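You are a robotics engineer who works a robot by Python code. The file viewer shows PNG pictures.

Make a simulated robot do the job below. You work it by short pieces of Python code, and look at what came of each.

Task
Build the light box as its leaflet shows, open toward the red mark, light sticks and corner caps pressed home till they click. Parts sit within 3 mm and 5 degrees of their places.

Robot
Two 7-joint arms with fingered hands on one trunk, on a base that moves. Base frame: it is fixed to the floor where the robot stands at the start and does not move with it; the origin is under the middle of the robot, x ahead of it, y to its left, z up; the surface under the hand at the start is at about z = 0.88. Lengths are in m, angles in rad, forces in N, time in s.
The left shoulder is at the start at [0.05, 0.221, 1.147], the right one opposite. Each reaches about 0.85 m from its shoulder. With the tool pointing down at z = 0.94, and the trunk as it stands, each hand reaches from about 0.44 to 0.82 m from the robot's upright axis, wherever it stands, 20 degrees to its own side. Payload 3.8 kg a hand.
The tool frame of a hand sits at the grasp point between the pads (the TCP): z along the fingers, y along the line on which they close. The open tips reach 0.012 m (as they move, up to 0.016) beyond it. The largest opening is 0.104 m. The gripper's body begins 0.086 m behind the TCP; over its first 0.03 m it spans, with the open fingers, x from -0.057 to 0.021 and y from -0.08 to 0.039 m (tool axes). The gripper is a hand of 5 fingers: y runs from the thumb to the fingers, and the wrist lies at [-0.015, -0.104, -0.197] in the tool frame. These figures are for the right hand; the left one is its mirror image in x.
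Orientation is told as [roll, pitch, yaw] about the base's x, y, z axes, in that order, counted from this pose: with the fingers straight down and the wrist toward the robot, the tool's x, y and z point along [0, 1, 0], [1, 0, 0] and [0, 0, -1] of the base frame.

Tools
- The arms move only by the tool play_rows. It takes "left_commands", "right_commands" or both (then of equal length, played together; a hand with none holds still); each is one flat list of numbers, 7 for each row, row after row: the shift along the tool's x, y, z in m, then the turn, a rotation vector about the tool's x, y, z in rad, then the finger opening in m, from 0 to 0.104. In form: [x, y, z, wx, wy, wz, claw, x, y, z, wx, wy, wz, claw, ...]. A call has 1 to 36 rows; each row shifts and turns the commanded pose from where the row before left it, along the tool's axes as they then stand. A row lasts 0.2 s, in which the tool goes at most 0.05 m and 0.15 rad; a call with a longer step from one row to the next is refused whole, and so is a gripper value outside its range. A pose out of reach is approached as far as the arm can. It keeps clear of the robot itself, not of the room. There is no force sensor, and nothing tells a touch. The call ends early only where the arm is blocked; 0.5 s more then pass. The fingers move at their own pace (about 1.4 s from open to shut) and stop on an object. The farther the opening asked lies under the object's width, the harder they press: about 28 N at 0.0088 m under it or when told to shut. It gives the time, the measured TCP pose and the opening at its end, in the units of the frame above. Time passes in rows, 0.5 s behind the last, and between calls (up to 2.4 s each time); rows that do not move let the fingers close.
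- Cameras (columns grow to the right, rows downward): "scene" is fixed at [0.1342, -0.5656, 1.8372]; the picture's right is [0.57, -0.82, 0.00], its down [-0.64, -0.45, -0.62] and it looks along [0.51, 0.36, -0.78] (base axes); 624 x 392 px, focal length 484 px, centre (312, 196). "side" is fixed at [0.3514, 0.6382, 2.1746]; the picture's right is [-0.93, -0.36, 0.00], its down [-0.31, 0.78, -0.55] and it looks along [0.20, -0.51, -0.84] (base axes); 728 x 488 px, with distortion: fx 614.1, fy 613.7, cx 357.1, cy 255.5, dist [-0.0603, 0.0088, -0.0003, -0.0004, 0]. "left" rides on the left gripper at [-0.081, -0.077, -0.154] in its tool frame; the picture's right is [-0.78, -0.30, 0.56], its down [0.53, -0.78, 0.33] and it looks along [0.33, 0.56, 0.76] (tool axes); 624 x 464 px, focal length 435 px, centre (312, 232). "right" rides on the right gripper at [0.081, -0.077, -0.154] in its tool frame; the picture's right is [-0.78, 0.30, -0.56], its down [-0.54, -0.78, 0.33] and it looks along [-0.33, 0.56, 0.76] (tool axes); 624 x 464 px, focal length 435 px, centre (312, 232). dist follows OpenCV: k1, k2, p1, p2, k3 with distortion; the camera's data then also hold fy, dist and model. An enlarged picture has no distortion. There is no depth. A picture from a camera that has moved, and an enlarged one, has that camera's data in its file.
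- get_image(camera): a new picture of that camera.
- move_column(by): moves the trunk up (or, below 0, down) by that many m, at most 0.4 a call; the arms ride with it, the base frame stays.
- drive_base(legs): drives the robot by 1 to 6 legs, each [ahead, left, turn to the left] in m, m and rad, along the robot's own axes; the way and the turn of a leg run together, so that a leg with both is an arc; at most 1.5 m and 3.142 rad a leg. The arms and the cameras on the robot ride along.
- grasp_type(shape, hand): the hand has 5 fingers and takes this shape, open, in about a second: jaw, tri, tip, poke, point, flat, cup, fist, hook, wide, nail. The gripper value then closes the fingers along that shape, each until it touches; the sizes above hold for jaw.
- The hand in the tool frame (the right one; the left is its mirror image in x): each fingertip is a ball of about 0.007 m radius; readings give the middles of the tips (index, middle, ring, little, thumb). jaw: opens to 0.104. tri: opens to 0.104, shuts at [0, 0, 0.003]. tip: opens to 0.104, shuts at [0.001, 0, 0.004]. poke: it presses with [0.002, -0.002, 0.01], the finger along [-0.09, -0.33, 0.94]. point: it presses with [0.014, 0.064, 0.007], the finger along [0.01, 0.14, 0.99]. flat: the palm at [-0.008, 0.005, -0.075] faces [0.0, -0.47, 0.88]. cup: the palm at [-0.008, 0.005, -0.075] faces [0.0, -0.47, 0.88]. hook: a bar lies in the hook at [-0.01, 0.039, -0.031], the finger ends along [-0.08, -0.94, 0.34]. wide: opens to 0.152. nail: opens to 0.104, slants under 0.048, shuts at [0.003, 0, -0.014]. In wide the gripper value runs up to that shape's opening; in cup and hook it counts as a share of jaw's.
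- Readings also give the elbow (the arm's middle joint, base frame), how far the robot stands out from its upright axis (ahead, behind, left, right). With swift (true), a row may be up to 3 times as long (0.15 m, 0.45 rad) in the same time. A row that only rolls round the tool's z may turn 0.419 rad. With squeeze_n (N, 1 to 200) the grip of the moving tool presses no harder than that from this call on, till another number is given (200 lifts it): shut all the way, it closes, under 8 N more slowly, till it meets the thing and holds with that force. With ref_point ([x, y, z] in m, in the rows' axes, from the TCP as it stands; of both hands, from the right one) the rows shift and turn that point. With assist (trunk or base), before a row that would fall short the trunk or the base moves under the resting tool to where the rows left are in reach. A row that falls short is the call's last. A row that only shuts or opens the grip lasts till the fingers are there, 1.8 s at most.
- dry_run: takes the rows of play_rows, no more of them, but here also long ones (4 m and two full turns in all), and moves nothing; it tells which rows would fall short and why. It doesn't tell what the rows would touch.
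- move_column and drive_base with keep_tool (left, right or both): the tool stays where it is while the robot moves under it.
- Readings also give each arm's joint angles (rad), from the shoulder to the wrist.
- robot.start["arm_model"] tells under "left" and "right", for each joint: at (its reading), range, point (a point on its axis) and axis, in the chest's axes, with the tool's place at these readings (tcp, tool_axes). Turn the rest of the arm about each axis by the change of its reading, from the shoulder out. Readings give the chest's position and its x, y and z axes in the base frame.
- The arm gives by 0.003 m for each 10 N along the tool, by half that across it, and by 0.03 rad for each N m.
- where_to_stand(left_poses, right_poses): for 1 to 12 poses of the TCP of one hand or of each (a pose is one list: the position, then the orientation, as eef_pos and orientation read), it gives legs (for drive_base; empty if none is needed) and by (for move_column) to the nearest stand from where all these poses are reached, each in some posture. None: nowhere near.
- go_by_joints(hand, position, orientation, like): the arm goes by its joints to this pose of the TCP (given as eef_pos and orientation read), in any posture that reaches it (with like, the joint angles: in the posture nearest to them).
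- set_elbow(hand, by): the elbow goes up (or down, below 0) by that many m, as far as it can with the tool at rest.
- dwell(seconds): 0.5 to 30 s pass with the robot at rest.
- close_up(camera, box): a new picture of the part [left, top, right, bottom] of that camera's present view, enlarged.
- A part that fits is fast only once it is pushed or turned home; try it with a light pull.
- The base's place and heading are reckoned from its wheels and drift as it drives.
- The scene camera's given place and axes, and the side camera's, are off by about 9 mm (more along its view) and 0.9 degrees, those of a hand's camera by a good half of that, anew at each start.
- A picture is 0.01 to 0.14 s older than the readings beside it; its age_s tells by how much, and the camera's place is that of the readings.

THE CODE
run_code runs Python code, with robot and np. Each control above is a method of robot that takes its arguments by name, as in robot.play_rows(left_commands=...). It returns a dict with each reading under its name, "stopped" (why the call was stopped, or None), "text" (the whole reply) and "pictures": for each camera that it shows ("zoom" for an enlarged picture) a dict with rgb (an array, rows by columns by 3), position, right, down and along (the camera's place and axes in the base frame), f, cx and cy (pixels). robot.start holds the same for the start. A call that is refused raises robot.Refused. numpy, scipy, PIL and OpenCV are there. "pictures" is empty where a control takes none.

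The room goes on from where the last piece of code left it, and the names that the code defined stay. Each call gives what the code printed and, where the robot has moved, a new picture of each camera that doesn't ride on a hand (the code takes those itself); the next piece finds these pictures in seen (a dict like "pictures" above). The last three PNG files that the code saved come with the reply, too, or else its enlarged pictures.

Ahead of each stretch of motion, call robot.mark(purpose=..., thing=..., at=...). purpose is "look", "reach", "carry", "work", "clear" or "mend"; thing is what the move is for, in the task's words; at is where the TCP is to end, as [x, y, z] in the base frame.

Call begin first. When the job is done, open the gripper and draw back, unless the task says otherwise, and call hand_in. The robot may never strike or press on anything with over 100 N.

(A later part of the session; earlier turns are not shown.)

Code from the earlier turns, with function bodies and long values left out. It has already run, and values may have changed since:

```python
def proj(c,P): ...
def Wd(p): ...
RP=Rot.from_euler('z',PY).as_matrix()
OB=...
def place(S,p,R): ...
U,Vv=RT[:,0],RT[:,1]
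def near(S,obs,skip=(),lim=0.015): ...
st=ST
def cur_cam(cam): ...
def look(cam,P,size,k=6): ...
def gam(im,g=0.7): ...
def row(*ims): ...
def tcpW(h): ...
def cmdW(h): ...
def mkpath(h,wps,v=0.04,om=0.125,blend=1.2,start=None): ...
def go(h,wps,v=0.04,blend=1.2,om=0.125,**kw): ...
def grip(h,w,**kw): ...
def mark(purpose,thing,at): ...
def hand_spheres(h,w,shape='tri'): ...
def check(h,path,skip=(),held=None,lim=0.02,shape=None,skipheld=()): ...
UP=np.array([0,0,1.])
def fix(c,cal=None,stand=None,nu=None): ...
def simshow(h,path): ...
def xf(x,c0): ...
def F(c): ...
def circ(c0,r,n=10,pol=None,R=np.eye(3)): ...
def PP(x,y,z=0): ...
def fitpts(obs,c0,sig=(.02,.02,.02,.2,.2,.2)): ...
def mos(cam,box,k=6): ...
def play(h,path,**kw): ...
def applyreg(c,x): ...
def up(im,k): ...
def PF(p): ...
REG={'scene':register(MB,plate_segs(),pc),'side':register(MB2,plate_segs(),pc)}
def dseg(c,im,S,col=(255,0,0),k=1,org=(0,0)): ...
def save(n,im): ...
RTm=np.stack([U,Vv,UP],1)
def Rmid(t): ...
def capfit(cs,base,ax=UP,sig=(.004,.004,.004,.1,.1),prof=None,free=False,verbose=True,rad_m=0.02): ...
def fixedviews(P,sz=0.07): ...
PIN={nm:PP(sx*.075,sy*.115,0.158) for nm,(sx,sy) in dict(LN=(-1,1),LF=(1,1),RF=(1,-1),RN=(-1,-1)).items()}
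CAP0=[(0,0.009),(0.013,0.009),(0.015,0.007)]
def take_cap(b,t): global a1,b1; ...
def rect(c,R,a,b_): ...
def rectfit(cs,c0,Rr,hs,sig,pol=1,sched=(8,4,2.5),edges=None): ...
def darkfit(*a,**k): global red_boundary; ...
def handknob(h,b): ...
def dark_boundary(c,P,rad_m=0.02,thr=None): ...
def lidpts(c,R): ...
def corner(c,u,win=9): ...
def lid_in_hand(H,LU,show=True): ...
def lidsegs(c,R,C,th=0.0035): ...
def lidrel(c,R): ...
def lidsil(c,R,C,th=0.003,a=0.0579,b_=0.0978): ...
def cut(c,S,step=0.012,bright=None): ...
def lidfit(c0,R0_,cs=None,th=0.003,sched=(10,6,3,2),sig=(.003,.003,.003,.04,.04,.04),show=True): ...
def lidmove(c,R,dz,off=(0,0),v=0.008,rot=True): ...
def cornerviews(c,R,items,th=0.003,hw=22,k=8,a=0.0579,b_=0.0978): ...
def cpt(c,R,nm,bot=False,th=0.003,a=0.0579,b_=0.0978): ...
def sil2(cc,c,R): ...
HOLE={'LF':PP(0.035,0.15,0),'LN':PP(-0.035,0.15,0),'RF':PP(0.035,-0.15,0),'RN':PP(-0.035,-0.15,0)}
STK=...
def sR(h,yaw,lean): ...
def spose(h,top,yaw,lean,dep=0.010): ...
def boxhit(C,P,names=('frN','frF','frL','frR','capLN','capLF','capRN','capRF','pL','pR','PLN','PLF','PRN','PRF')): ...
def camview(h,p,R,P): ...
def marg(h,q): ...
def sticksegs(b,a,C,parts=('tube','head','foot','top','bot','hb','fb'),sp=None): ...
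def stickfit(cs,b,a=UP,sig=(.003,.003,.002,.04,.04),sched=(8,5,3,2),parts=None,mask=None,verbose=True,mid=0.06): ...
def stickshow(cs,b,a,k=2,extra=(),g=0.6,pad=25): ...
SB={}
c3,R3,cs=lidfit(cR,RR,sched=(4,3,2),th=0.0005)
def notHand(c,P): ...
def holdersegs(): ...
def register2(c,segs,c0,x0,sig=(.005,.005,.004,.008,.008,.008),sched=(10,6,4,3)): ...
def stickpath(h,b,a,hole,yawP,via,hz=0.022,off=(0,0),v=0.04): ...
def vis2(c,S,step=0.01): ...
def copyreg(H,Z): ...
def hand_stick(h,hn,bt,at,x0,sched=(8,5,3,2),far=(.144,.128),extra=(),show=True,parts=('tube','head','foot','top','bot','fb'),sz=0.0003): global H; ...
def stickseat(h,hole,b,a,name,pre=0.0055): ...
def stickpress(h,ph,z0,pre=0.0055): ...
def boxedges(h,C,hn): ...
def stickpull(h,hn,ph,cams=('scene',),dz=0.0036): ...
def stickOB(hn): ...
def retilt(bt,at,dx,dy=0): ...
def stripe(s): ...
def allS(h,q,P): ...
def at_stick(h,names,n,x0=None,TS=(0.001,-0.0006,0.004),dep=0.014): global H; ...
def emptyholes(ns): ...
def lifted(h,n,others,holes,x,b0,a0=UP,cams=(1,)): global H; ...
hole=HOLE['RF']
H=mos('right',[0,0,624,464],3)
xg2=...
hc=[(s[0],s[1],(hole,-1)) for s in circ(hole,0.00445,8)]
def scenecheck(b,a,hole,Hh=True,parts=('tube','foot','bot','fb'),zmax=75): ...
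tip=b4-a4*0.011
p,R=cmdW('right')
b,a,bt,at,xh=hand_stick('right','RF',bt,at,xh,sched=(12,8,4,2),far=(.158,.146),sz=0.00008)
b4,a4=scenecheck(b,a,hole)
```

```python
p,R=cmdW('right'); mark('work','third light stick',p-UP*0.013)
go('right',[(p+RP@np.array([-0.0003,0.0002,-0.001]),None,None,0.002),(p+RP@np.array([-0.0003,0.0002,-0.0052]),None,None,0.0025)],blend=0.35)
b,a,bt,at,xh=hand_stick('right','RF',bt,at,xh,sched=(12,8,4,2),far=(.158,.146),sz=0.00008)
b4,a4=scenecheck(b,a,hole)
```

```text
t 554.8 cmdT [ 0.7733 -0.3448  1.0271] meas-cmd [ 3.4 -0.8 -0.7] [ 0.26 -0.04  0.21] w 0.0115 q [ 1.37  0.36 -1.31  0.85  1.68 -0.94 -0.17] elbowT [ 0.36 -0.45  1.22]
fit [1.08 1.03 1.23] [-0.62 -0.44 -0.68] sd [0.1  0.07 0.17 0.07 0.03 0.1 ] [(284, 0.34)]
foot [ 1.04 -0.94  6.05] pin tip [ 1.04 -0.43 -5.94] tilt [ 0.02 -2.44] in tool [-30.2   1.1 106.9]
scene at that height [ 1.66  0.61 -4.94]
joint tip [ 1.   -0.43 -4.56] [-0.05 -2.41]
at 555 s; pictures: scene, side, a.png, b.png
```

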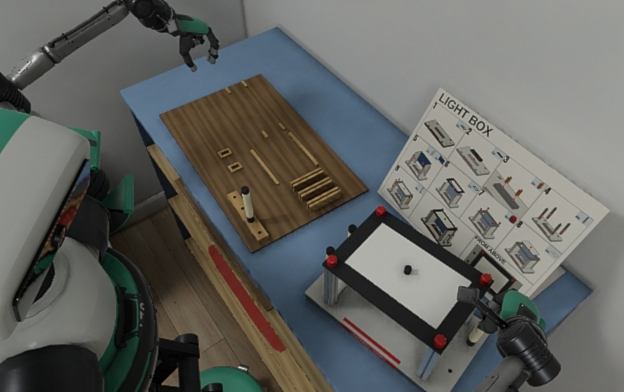

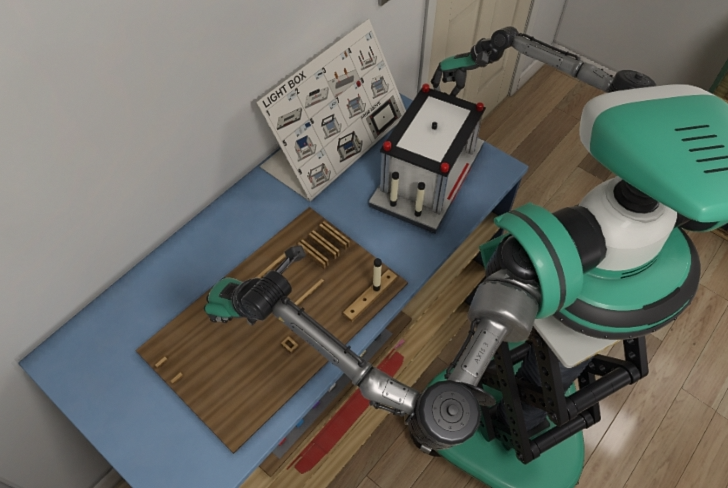

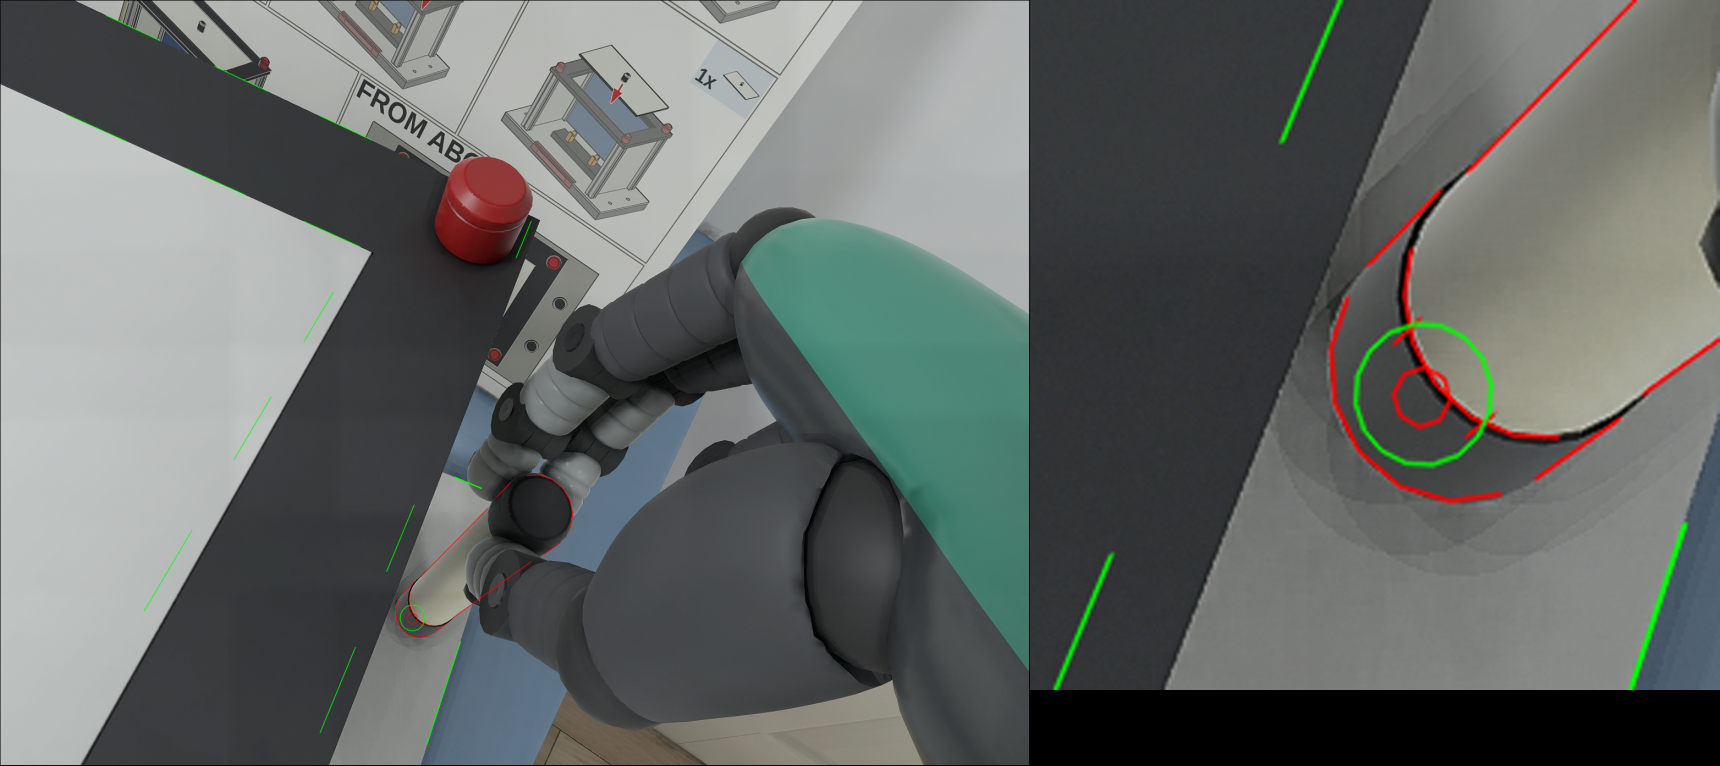

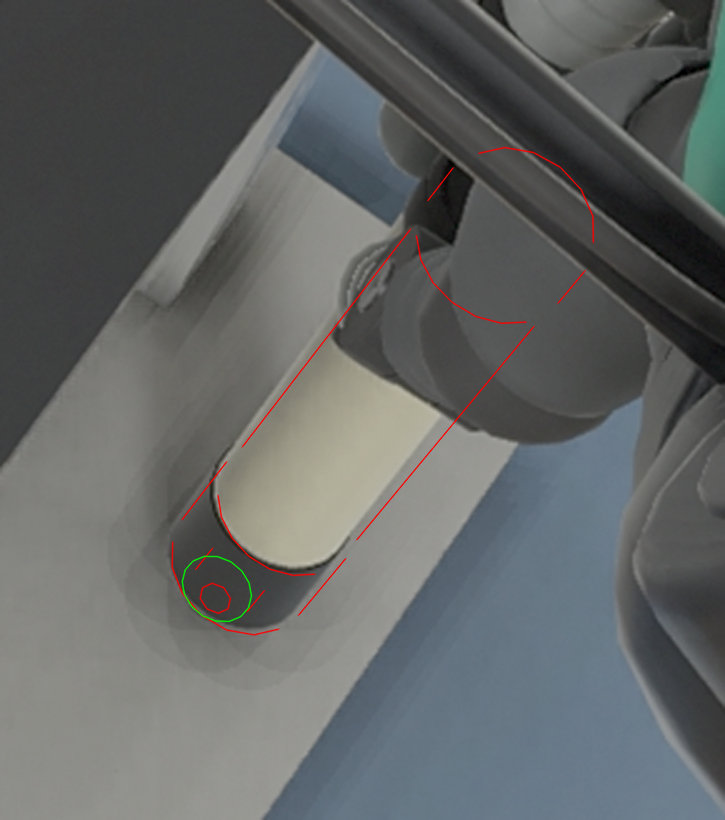

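```python
p,R=cmdW('right'); ph=p-UP*0.0082+RP@np.array([0.0,0.0027,0]); z0=-0.7
stickpress('right',ph,z0,0.0058); print(st['right_fingertips'])
def sceneseat(hn):
    hole=HOLE[hn]; c=look('scene',hole+UP*0.05,0.13); applyreg(c,REG['scene']); mk=lambda c,P:PF(P)[2]<75
    b_,a_=stickfit([c],hole,UP,sig=(.00005,.00005,.004,.02,.02),parts=[('tube','foot','bot','fb')],mask=mk,sched=(6,4,2),verbose=False,mid=0.0)
    print(hn,'foot',(RP.T@(b_-hole)*1000).round(2),'tilt',np.degrees(RP.T@a_)[:2].round(2)); return stickshow([c],b_,a_,k=2.5)
save('a.png',sceneseat('RF'))
```

```text
t 556.5 cmdT [ 0.7725 -0.3422  1.0131] meas-cmd [4.3 1.  5.7] [ 0.1  -0.55  0.19] w 0.0121 q [ 1.37  0.36 -1.34  0.85  1.71 -0.91 -0.18] elbowT [ 0.36 -0.45  1.22]
load mm 6.4
[[0.0084, 0.0101, 0.0031], [-0.0102, 0.0132, 0.0031], [-0.025, -0.0049, -0.0654], [-0.0369, -0.0055, -0.0703], [-0.0001, -0.0112, 0.0025]]
RF foot [0.   0.   2.99] tilt [0.59 0.14]
at 556 s; pictures: scene, side, a.png
```

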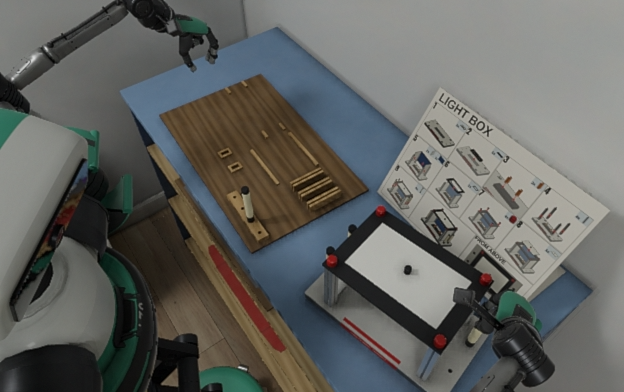

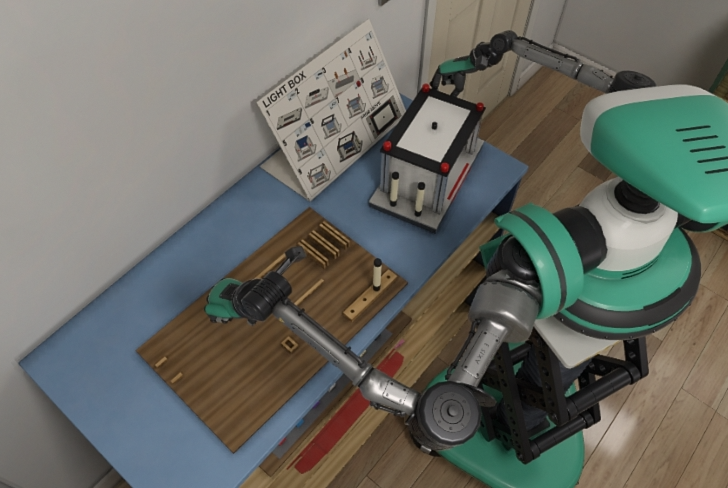

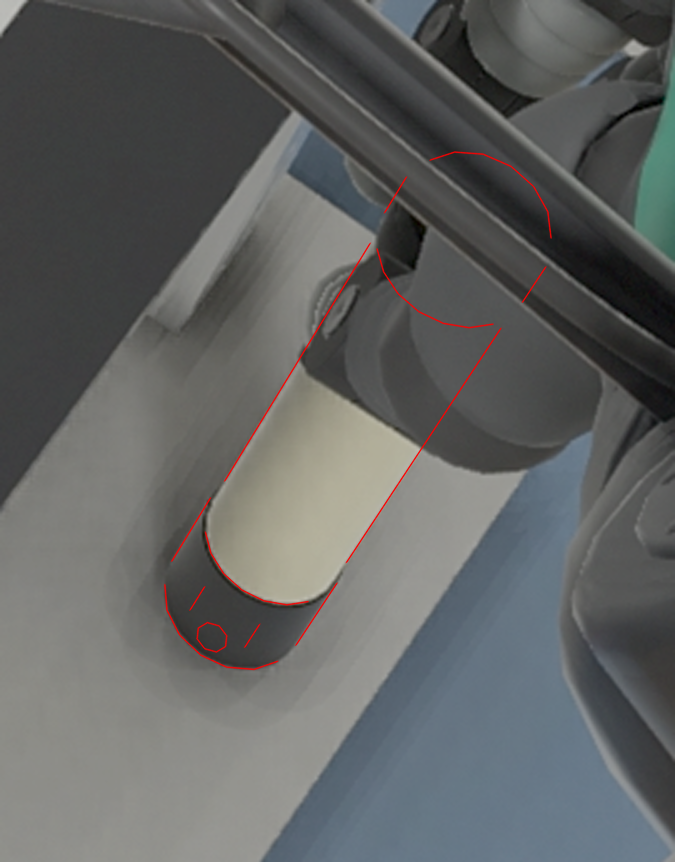

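```python
def seedreg(h,hn):
    """start for the registration from the lid's corner and the cap"""
    global H
    H=mos(h,[0,0,624,464],3); n=hn[0]+'F'; b_,_,_=capfit([H],PIN[n],sig=(.006,.006,.001,.001,.001),verbose=False,prof=CAP0,rad_m=0.022); return b_-PIN[n]
dcap=seedreg('right','RF'); print(dcap*1000)
x0=np.r_[np.array([1.83,2.0,0.5])/1000,np.radians([0.2,-0.43,-0.22])]
x0[:3]+=dcap-(xf(x0,hole)(PIN['RF'])-PIN['RF'])
b,a,bt_,at_,xh=hand_stick('right','RF',bt,at,x0,sched=(16,10,6,3,2),far=(.158,.146),sz=0.001)
b4,a4=scenecheck(b,a,hole)
Z=look('right',hole,0.04,6); save('c.png',up(gam(Z['rgb'],0.6),3))
```

```text
[ 1.6654  0.9258 -0.2714]
fit [ 0.44  1.44 -0.92] [ 0.19  0.33 -0.18] sd [0.1  0.04 0.1  0.01 0.05 0.02] [(302, 0.18)]
foot [ 1.64 -0.34  0.77] pin tip [  1.68  -0.32 -11.23] tilt [-0.16 -0.11] in tool [-33.5  -0.3 105.7]
scene at that height [  1.34   0.19 -10.23]
joint tip [ 0.84  0.21 -9.31] [-0.02 -0.24]
at 556 s; pictures: a.png, b.png, c.png
```

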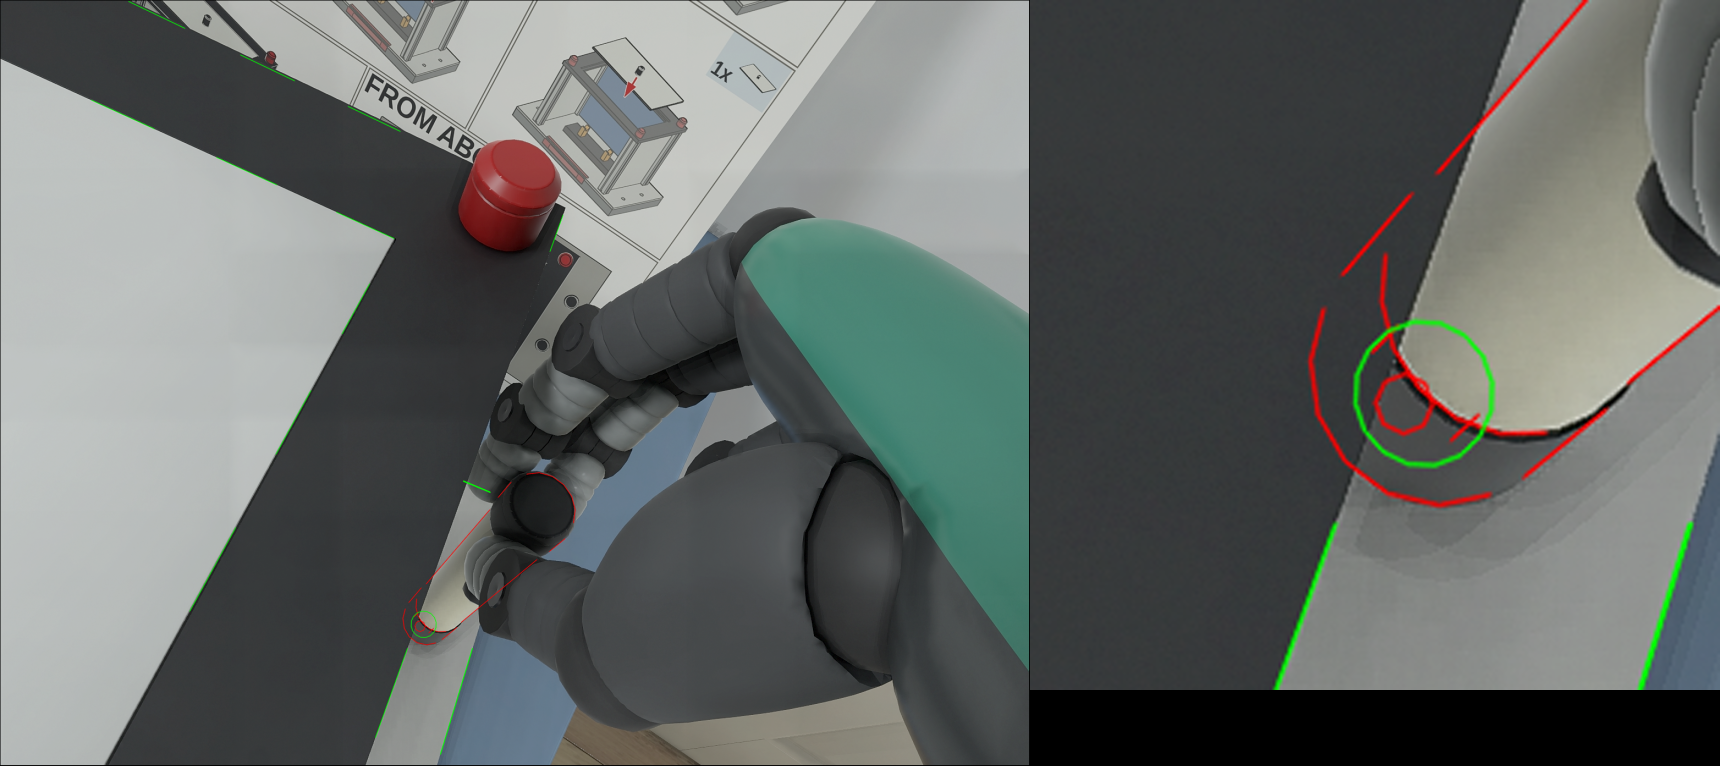

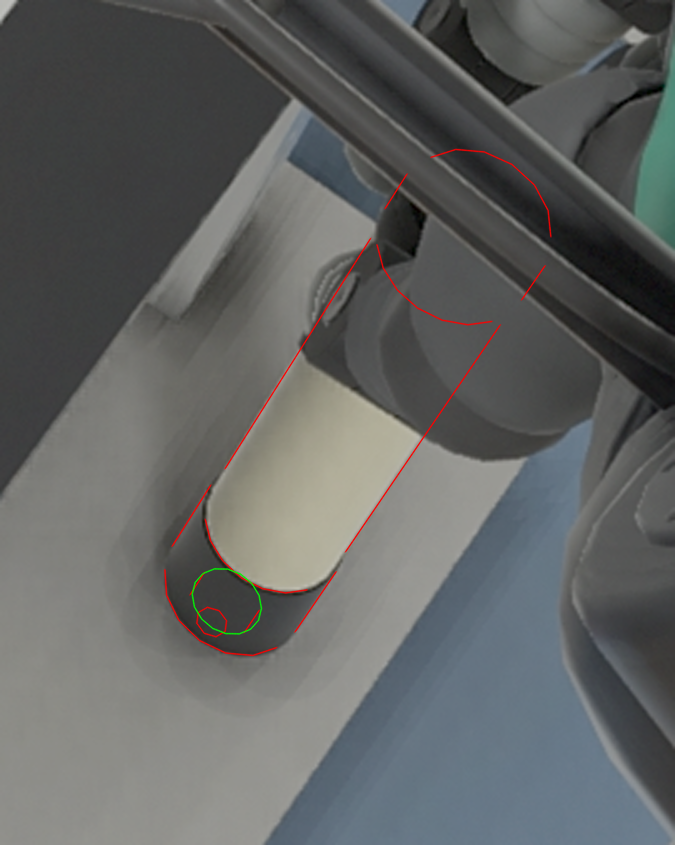

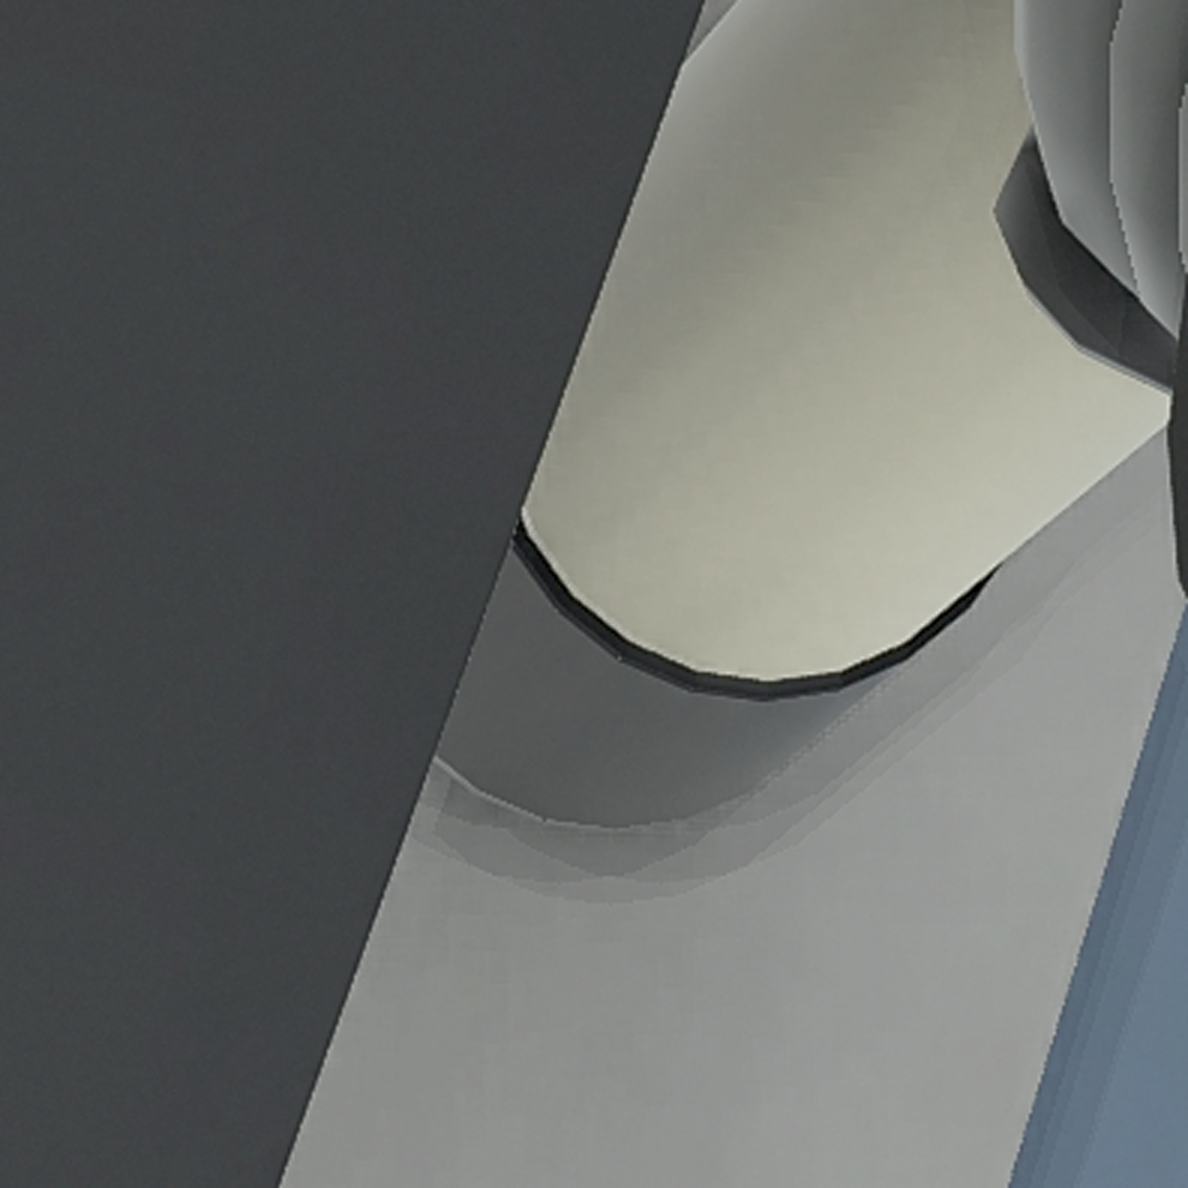

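```python
p,R=tcpW('right'); pt=b4-R@bt_
print(near(place(hand_spheres('right',0.012,'tri'),pt,R),OB,lim=0.025))
p,R=cmdW('right'); go('right',[(p-UP*0.003+RP@np.array([-0.0008,0,0]),None,None,0.002)],blend=0.4); print(st['right_fingertips'])
save('a.png',sceneseat('RF'))
```

```text
{'frR': 13.0, 'frF': 13.1, 'PRF': 14.2, 'pR': 16.8, 'capRF': 17.8}
t 557.2 cmdT [ 0.7718 -0.3424  1.0101] meas-cmd [5.  1.2 5.1] [ 0.1  -0.49  0.12] w 0.0122 q [ 1.36  0.36 -1.34  0.85  1.7  -0.9  -0.18] elbowT [ 0.36 -0.45  1.22]
[[0.0084, 0.0101, 0.0031], [-0.0102, 0.0132, 0.0031], [-0.025, -0.0049, -0.0654], [-0.0369, -0.0055, -0.0703], [-0.0001, -0.0112, 0.0025]]
RF foot [-0.    0.01 -0.75] tilt [0.78 0.36]
at 557 s; pictures: scene, side, a.png
```

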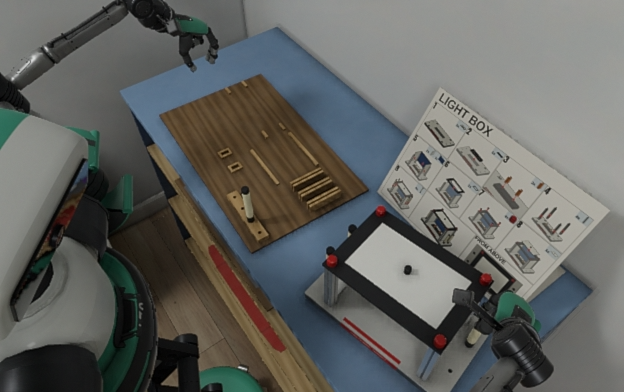

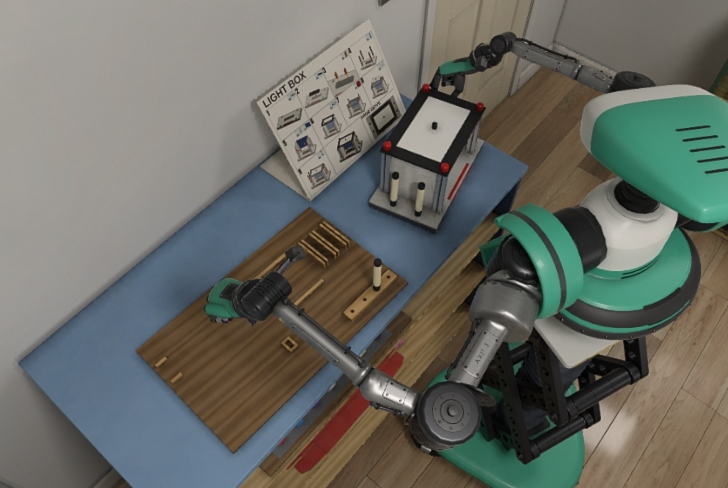

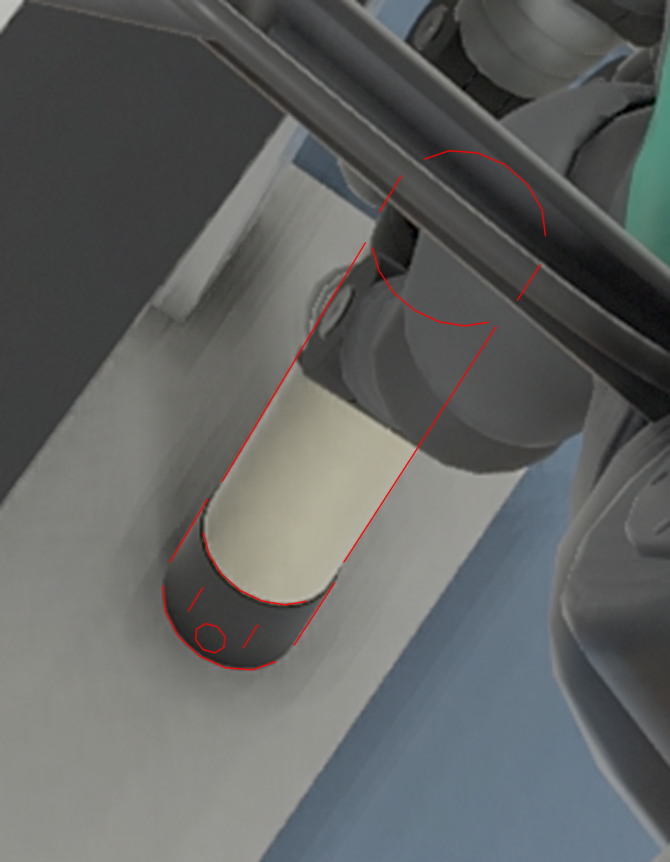

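```python
p,R=cmdW('right'); ph=p+UP*0.0058
go('right',[(ph+UP*0.0038,None,None,0.003)],blend=0.5)
save('a.png',sceneseat('RF'))
```

```text
t 558.4 cmdT [ 0.7718 -0.3424  1.0197] meas-cmd [ 2.9  0.7 -2.1] [0.16 0.12 0.27] w 0.0113 q [ 1.37  0.36 -1.34  0.86  1.7  -0.92 -0.17] elbowT [ 0.36 -0.45  1.22]
RF foot [ 0.    0.01 -0.89] tilt [ 0.14 -0.03]
at 558 s; pictures: scene, side, a.png
```

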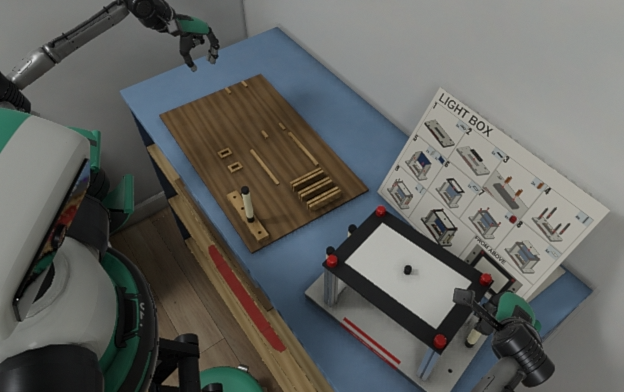

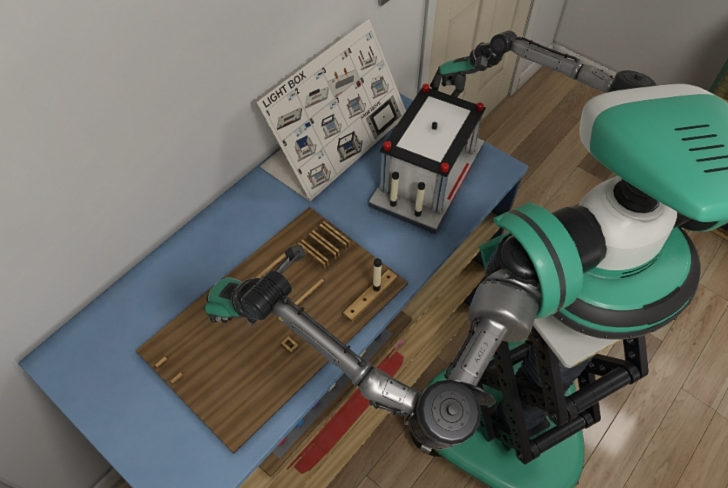

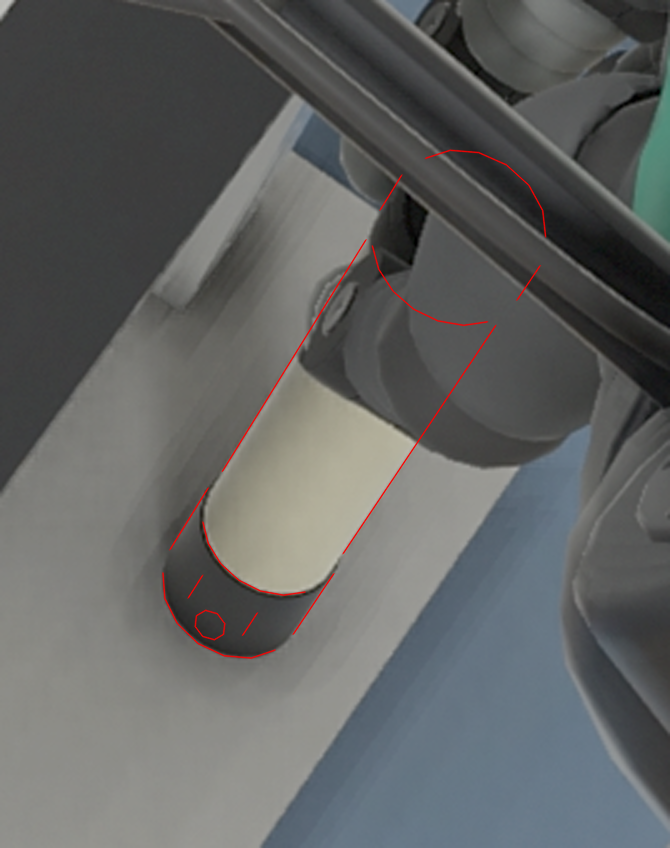

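```python
def twoview(hn):
    hole=HOLE[hn]; cs=fixedviews(hole+UP*0.06,0.2)
    if hn[0]=='L': parts=[('top',),('tube','head','foot','top','bot','hb','fb')]
    else: parts=[('tube','head','foot','top','bot','hb','fb'),('top',)]
    b_,a_=stickfit(cs,hole,UP,sig=(.001,.001,.004,.02,.02),parts=parts,sched=(5,3,2),verbose=False,mid=0.0)
    print(hn,'foot',(RP.T@(b_-hole)*1000).round(2),'tilt',np.degrees(RP.T@a_)[:2].round(2)); return stickshow(cs,b_,a_,k=2)
save('b.png',row(twoview('LF'),twoview('LN')))
stickOB('RF')
g,Rg=spose('right',STK['s3'],22,20,0.014); g=g+RTm@np.array([0.0003,0.0017,-0.0008])
R_=cmdW('right')[1]; p0=ph+UP*0.0012; out=-RP[:,1]
pa=mkpath('right',[(p0+UP*0.028+out*0.005,None,None,0.012),(p0+UP*0.115+out*0.03,None,None,0.035),(Wd([0.68,-0.22,1.15]),Rg,None),(Wd([0.575,0.08,1.13]),Rg,None),(g+UP*0.055,Rg,None,0.03),(g+UP*0.028,Rg,None,0.015)],v=0.045,start=(p0,R_,0.032))
check('right',[(p0,R_,0.032)]+pa,lim=0.03); simshow('right',pa+[(g,Rg,0.032)])
```

```text
LF foot [ 0.01 -0.23  1.11] tilt [-0.58  0.08]
LN foot [ 0.15 -0.11 -0.18] tilt [-0.28  0.21]
25 rows; near: {'stRF': (1.3, 0), 'PRF': (13.5, 0), 'frR': (13.9, 0), 'frF': (14.0, 0), 'pR': (17.4, 0), 'capRF': (18.9, 1), 's3': (11.3, 24)}
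sim: err 0.0001 arm near {} end q [ 1.49 -0.29 -1.73  1.45  0.97 -0.87  1.36] margins [1.32 0.11 0.84 0.77 1.13 0.91 1.65] elbow end [ 0.415 -0.268  1.242]
at 558 s; pictures: b.png
```

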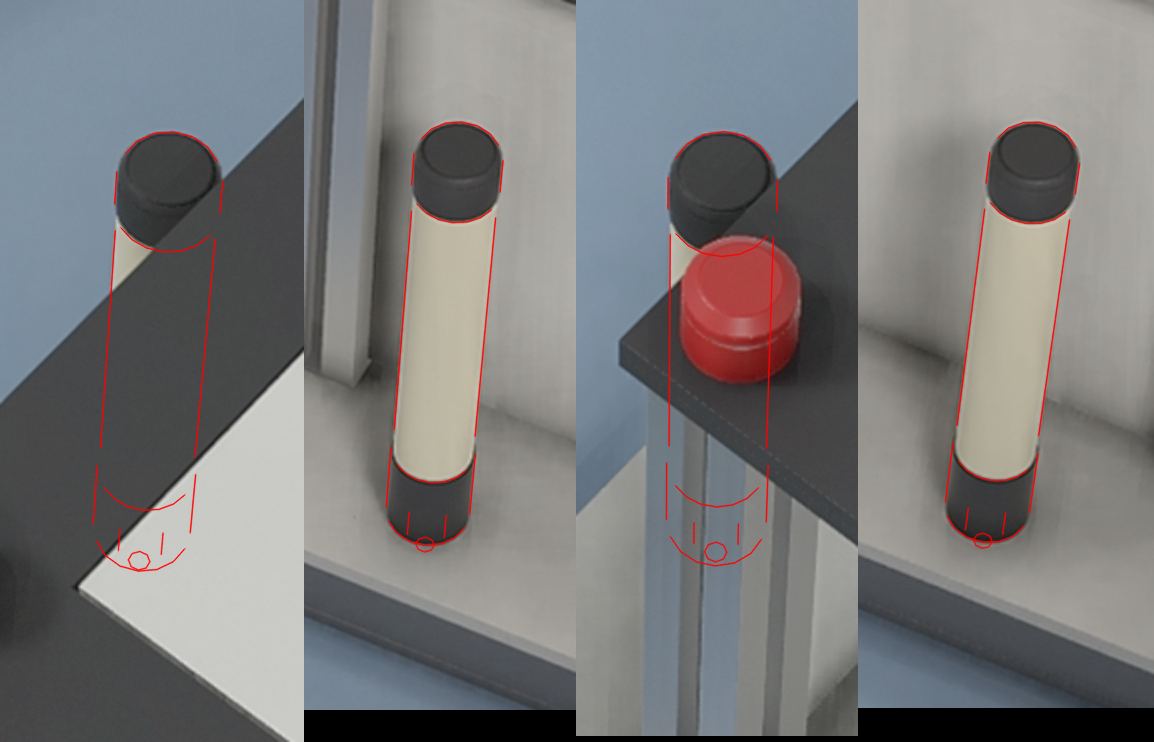

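```python
f=fix(cur_cam('left')); print(proj(f,[HOLE['LF'],HOLE['LN'],HOLE['LF']+UP*0.12]), PF(f['position']))
im=robot.get_image(camera='left')['pictures']['left']['rgb']; 
c=look('side',PP(0,0.15,0.06),0.17); applyreg(c,REG['side']); k=3; i2=up(gam(c['rgb'],0.7),k).copy()
for n in('LF','LN'): dseg(c,i2,sticksegs(HOLE[n],UP,F(c)['position'],('top','bot','hb','fb')),(255,0,0),k)
save('a.png',im); save('b.png',i2)
```

```text
[[ 1951.6691  -227.2356]
 [ 2683.1398  -195.3703]
 [ 4074.1679 -1271.1775]] [ 36.79 613.61 373.75]
at 558 s; pictures: a.png, b.png
```

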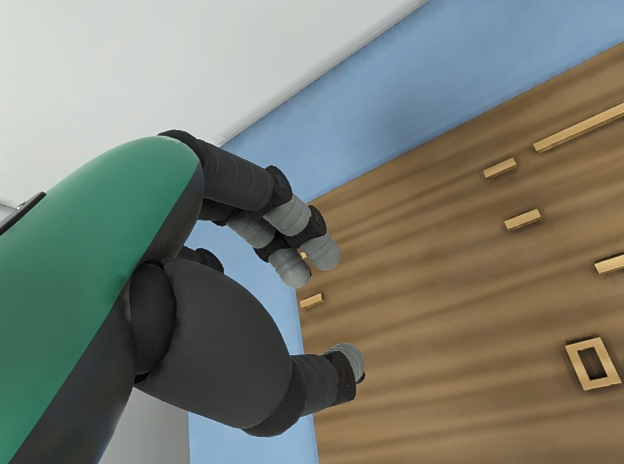

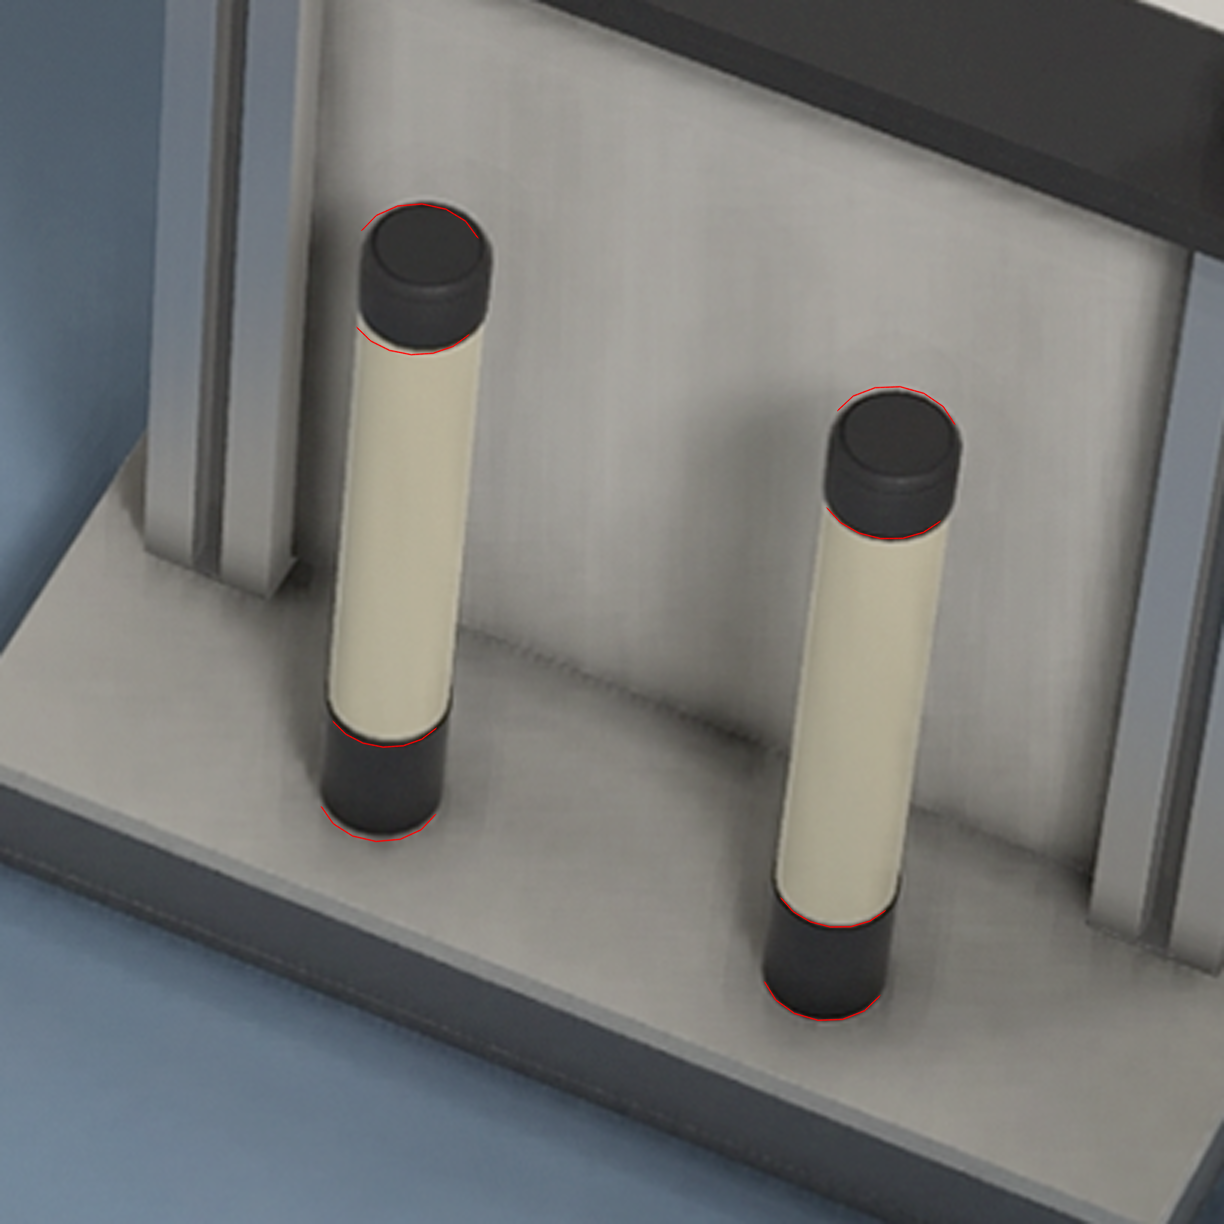

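```python
go('right',[(p0,None,None,0.003)],blend=0.4); mark('clear','third light stick',p0+UP*0.115+out*0.03); grip('right',0.032)
mark('reach','fourth light stick',g); play('right',pa)
def emptyholes(ns): return [(s[0],s[1],(SB[k][0],-1)) for k in ns for s in circ(SB[k][0],0.0045,8)]
d,x=at_stick('right',['s3'],'s3',x0=np.r_[np.array([1.6,0.8,-0.5])/1000,np.radians([0.13,-0.3,-0.27])])
save('b.png',twoview('RF'))
```

```text
t 559.8 cmdT [ 0.7718 -0.3424  1.0171] meas-cmd [ 3.   2.3 -0.5] [ 0.19 -0.11  0.31] w 0.0112 q [ 1.36  0.36 -1.34  0.86  1.7  -0.91 -0.17] elbowT [ 0.36 -0.45  1.22]
t 562.0 cmdT [ 0.7718 -0.3424  1.0171] meas-cmd [ 3.1  1.4 -1.2] [0.23 0.05 0.3 ] w 0.0331 q [ 1.36  0.36 -1.34  0.86  1.7  -0.91 -0.17] elbowT [ 0.36 -0.45  1.22]
t 567.2 cmdT [0.5649 0.1616 1.042 ] meas-cmd [1.8 1.  0.5] [ 0.34 -0.02  0.09] w 0.0331 q [ 1.42 -0.28 -1.61  1.46  0.95 -0.98  1.27] elbowT [ 0.41 -0.26  1.23]
fit [ 1.83  0.62 -0.84] [ 0.05 -0.42 -0.19] sd [0.41 0.17 0.92 0.12 0.12 0.16] [(132, 0.59)]
grip point in tool frame [-10.8  -0.   30.1] to do [  0.6   0.  -27.9]
RF foot [ 0.78  0.11 -2.17] tilt [-0.79 -0.01]
at 567 s; pictures: scene, side, a.png, b.png
```

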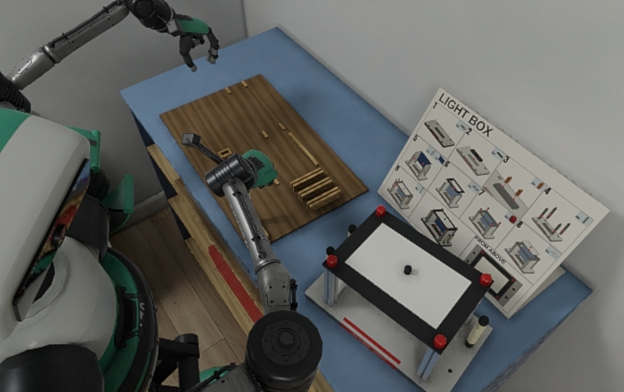

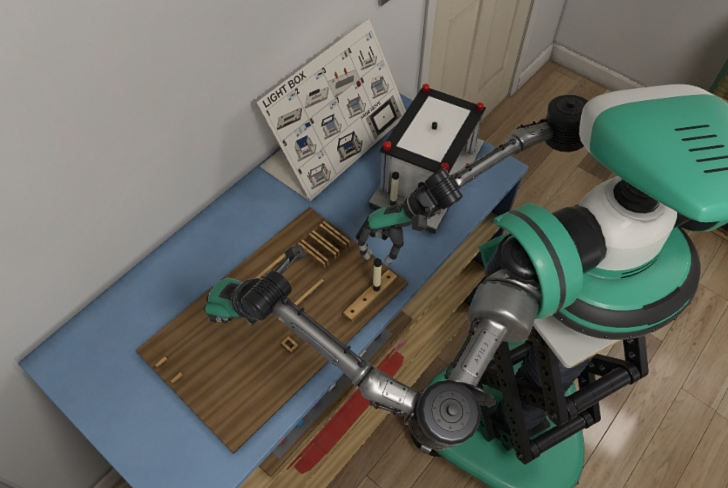

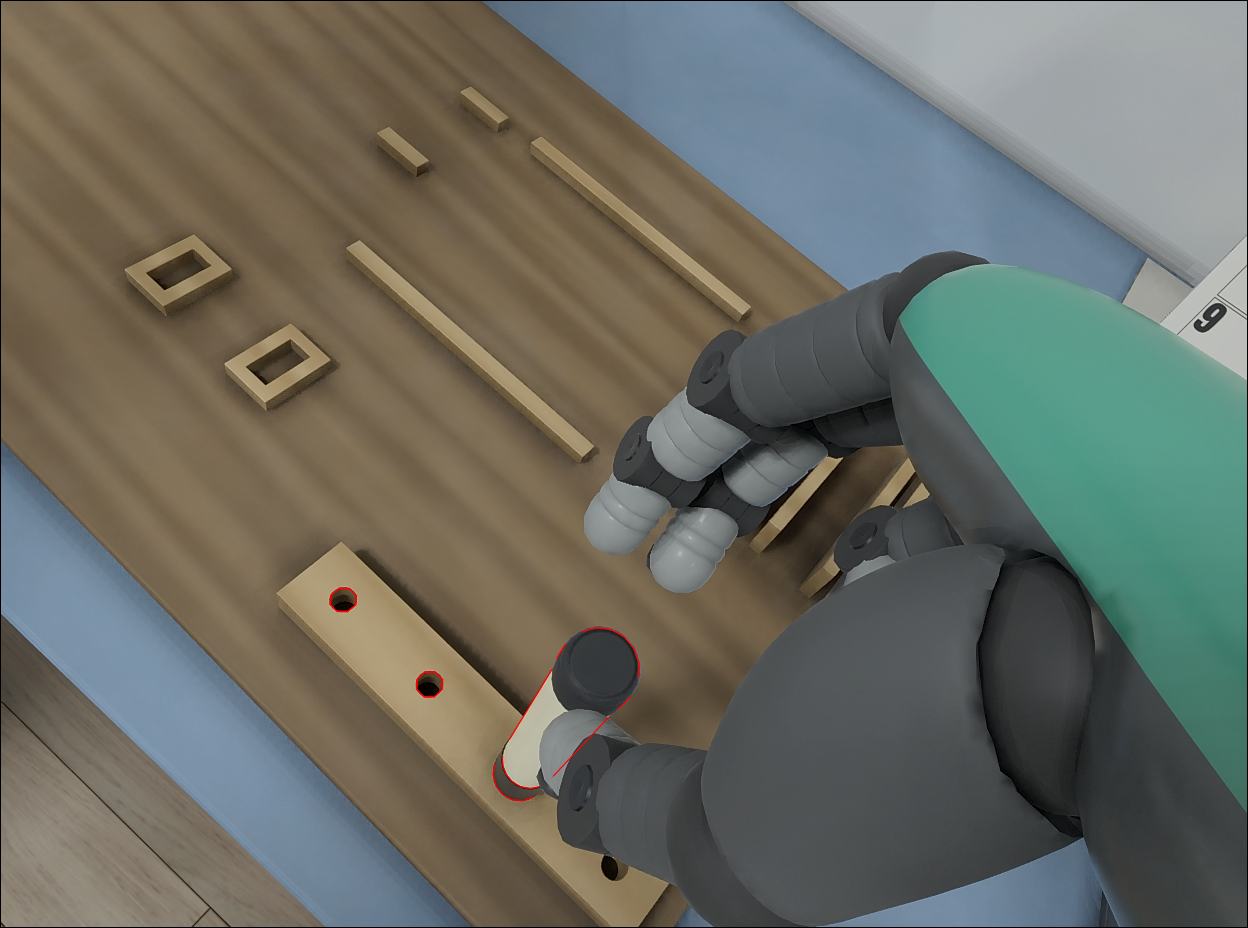

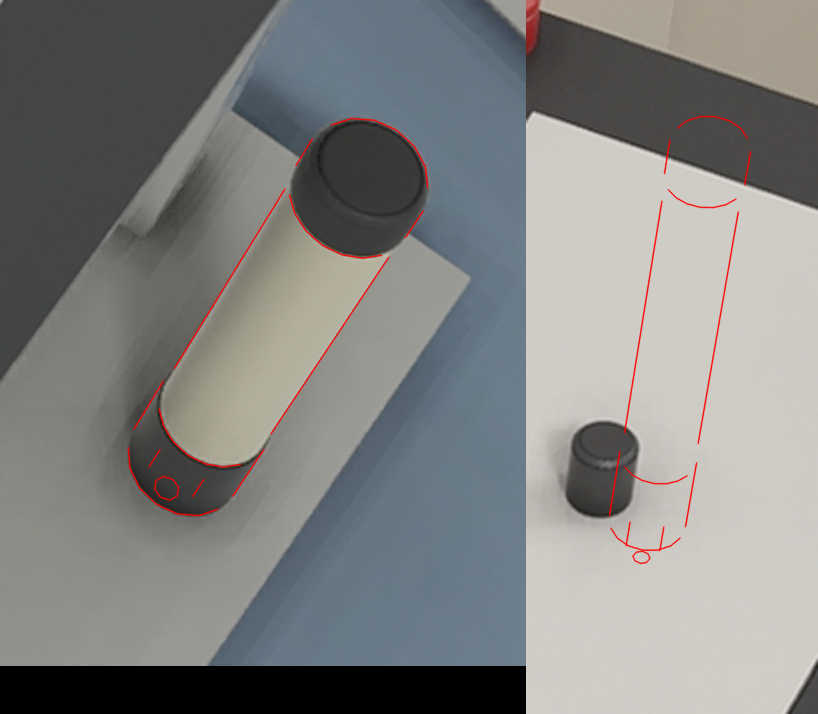

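```python
p,R=cmdW('right'); g=p+d-UP*0.0005
go('right',[(g+UP*0.016,None,None,0.008),(g,None,None,0.006)],blend=0.6)
d,x=at_stick('right',['s3'],'s3',x0=x)
assert np.linalg.norm(d[:2])<0.0018 and abs(d[2])<0.003
grip('right',0.006,squeeze_n=200); print(st['right_fingertips'])
OB.pop('s3',None); p,R=cmdW('right')
mark('carry','fourth light stick',HOLE['RN']+UP*0.11)
go('right',[(p+UP*0.018,None,None,0.007),(p+UP*0.042,None,None,0.014)],blend=0.7); print(st['right_fingertips'])
b2,a2,bt,at=lifted('right','s3',[],['s1','s2'],x,SB['s3'][0]+UP*0.043+Vv*0.003-U*0.002,a0=(UP+U*0.03-Vv*0.035)/1.001)
```

```text
t 568.6 cmdT [0.5654 0.1616 1.0137] meas-cmd [2.4 0.5 1.3] [0.36 0.01 0.05] w 0.0331 q [ 1.31 -0.28 -1.6   1.44  0.86 -0.98  1.23] elbowT [ 0.4  -0.27  1.2 ]
fit [ 2.58 -0.05 -2.07] [ 0.11 -0.31 -0.24] sd [0.35 0.15 0.68 0.11 0.11 0.16] [(147, 0.58)]
grip point in tool frame [-1.8 -0.1  4.7] to do [ 0.7 -0.3 -1. ]
t 569.9 cmdT [0.5654 0.1616 1.0137] meas-cmd [2.6 0.4 1.3] [ 0.27 -0.09  0.05] w 0.0125 q [ 1.32 -0.28 -1.6   1.44  0.86 -0.98  1.23] elbowT [ 0.4  -0.27  1.2 ]
[[0.0084, 0.012, 0.0032], [-0.0083, 0.0132, 0.0025], [-0.0257, -0.0066, -0.0615], [-0.0366, -0.0082, -0.0669], [0.0001, -0.0109, 0.0014]]
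t 571.5 cmdT [0.5654 0.1616 1.0557] meas-cmd [1.  1.8 2.1] [0.33 0.06 0.08] w 0.0125 q [ 1.37 -0.28 -1.52  1.47  0.91 -1.05  1.21] elbowT [ 0.41 -0.26  1.22]
[[0.0083, 0.0113, 0.0046], [-0.0094, 0.0147, 0.0031], [-0.0261, -0.0039, -0.0644], [-0.037, -0.0056, -0.0709], [0.0004, -0.0112, 0.0018]]
fit [ 2.13  0.71 -0.35] [ 0.01 -0.14 -0.31] sd [0.46 0.45 0.23 0.19 0.22 0.07] [(238, 0.55)]
fit [ 0. -0. -0.] [ 0. -0. -0.] sd [0.08 0.04 0.21 0.05 0.07 0.01] [(95, 0.39), (128, 0.42)]
[0.5621 0.1614 0.9466] [0.5666 0.1602 1.0665] [ 2.1503 -0.5883]
in tool [-36.9  -1.2 103.7]
at 572 s; pictures: scene, side, a.png
```

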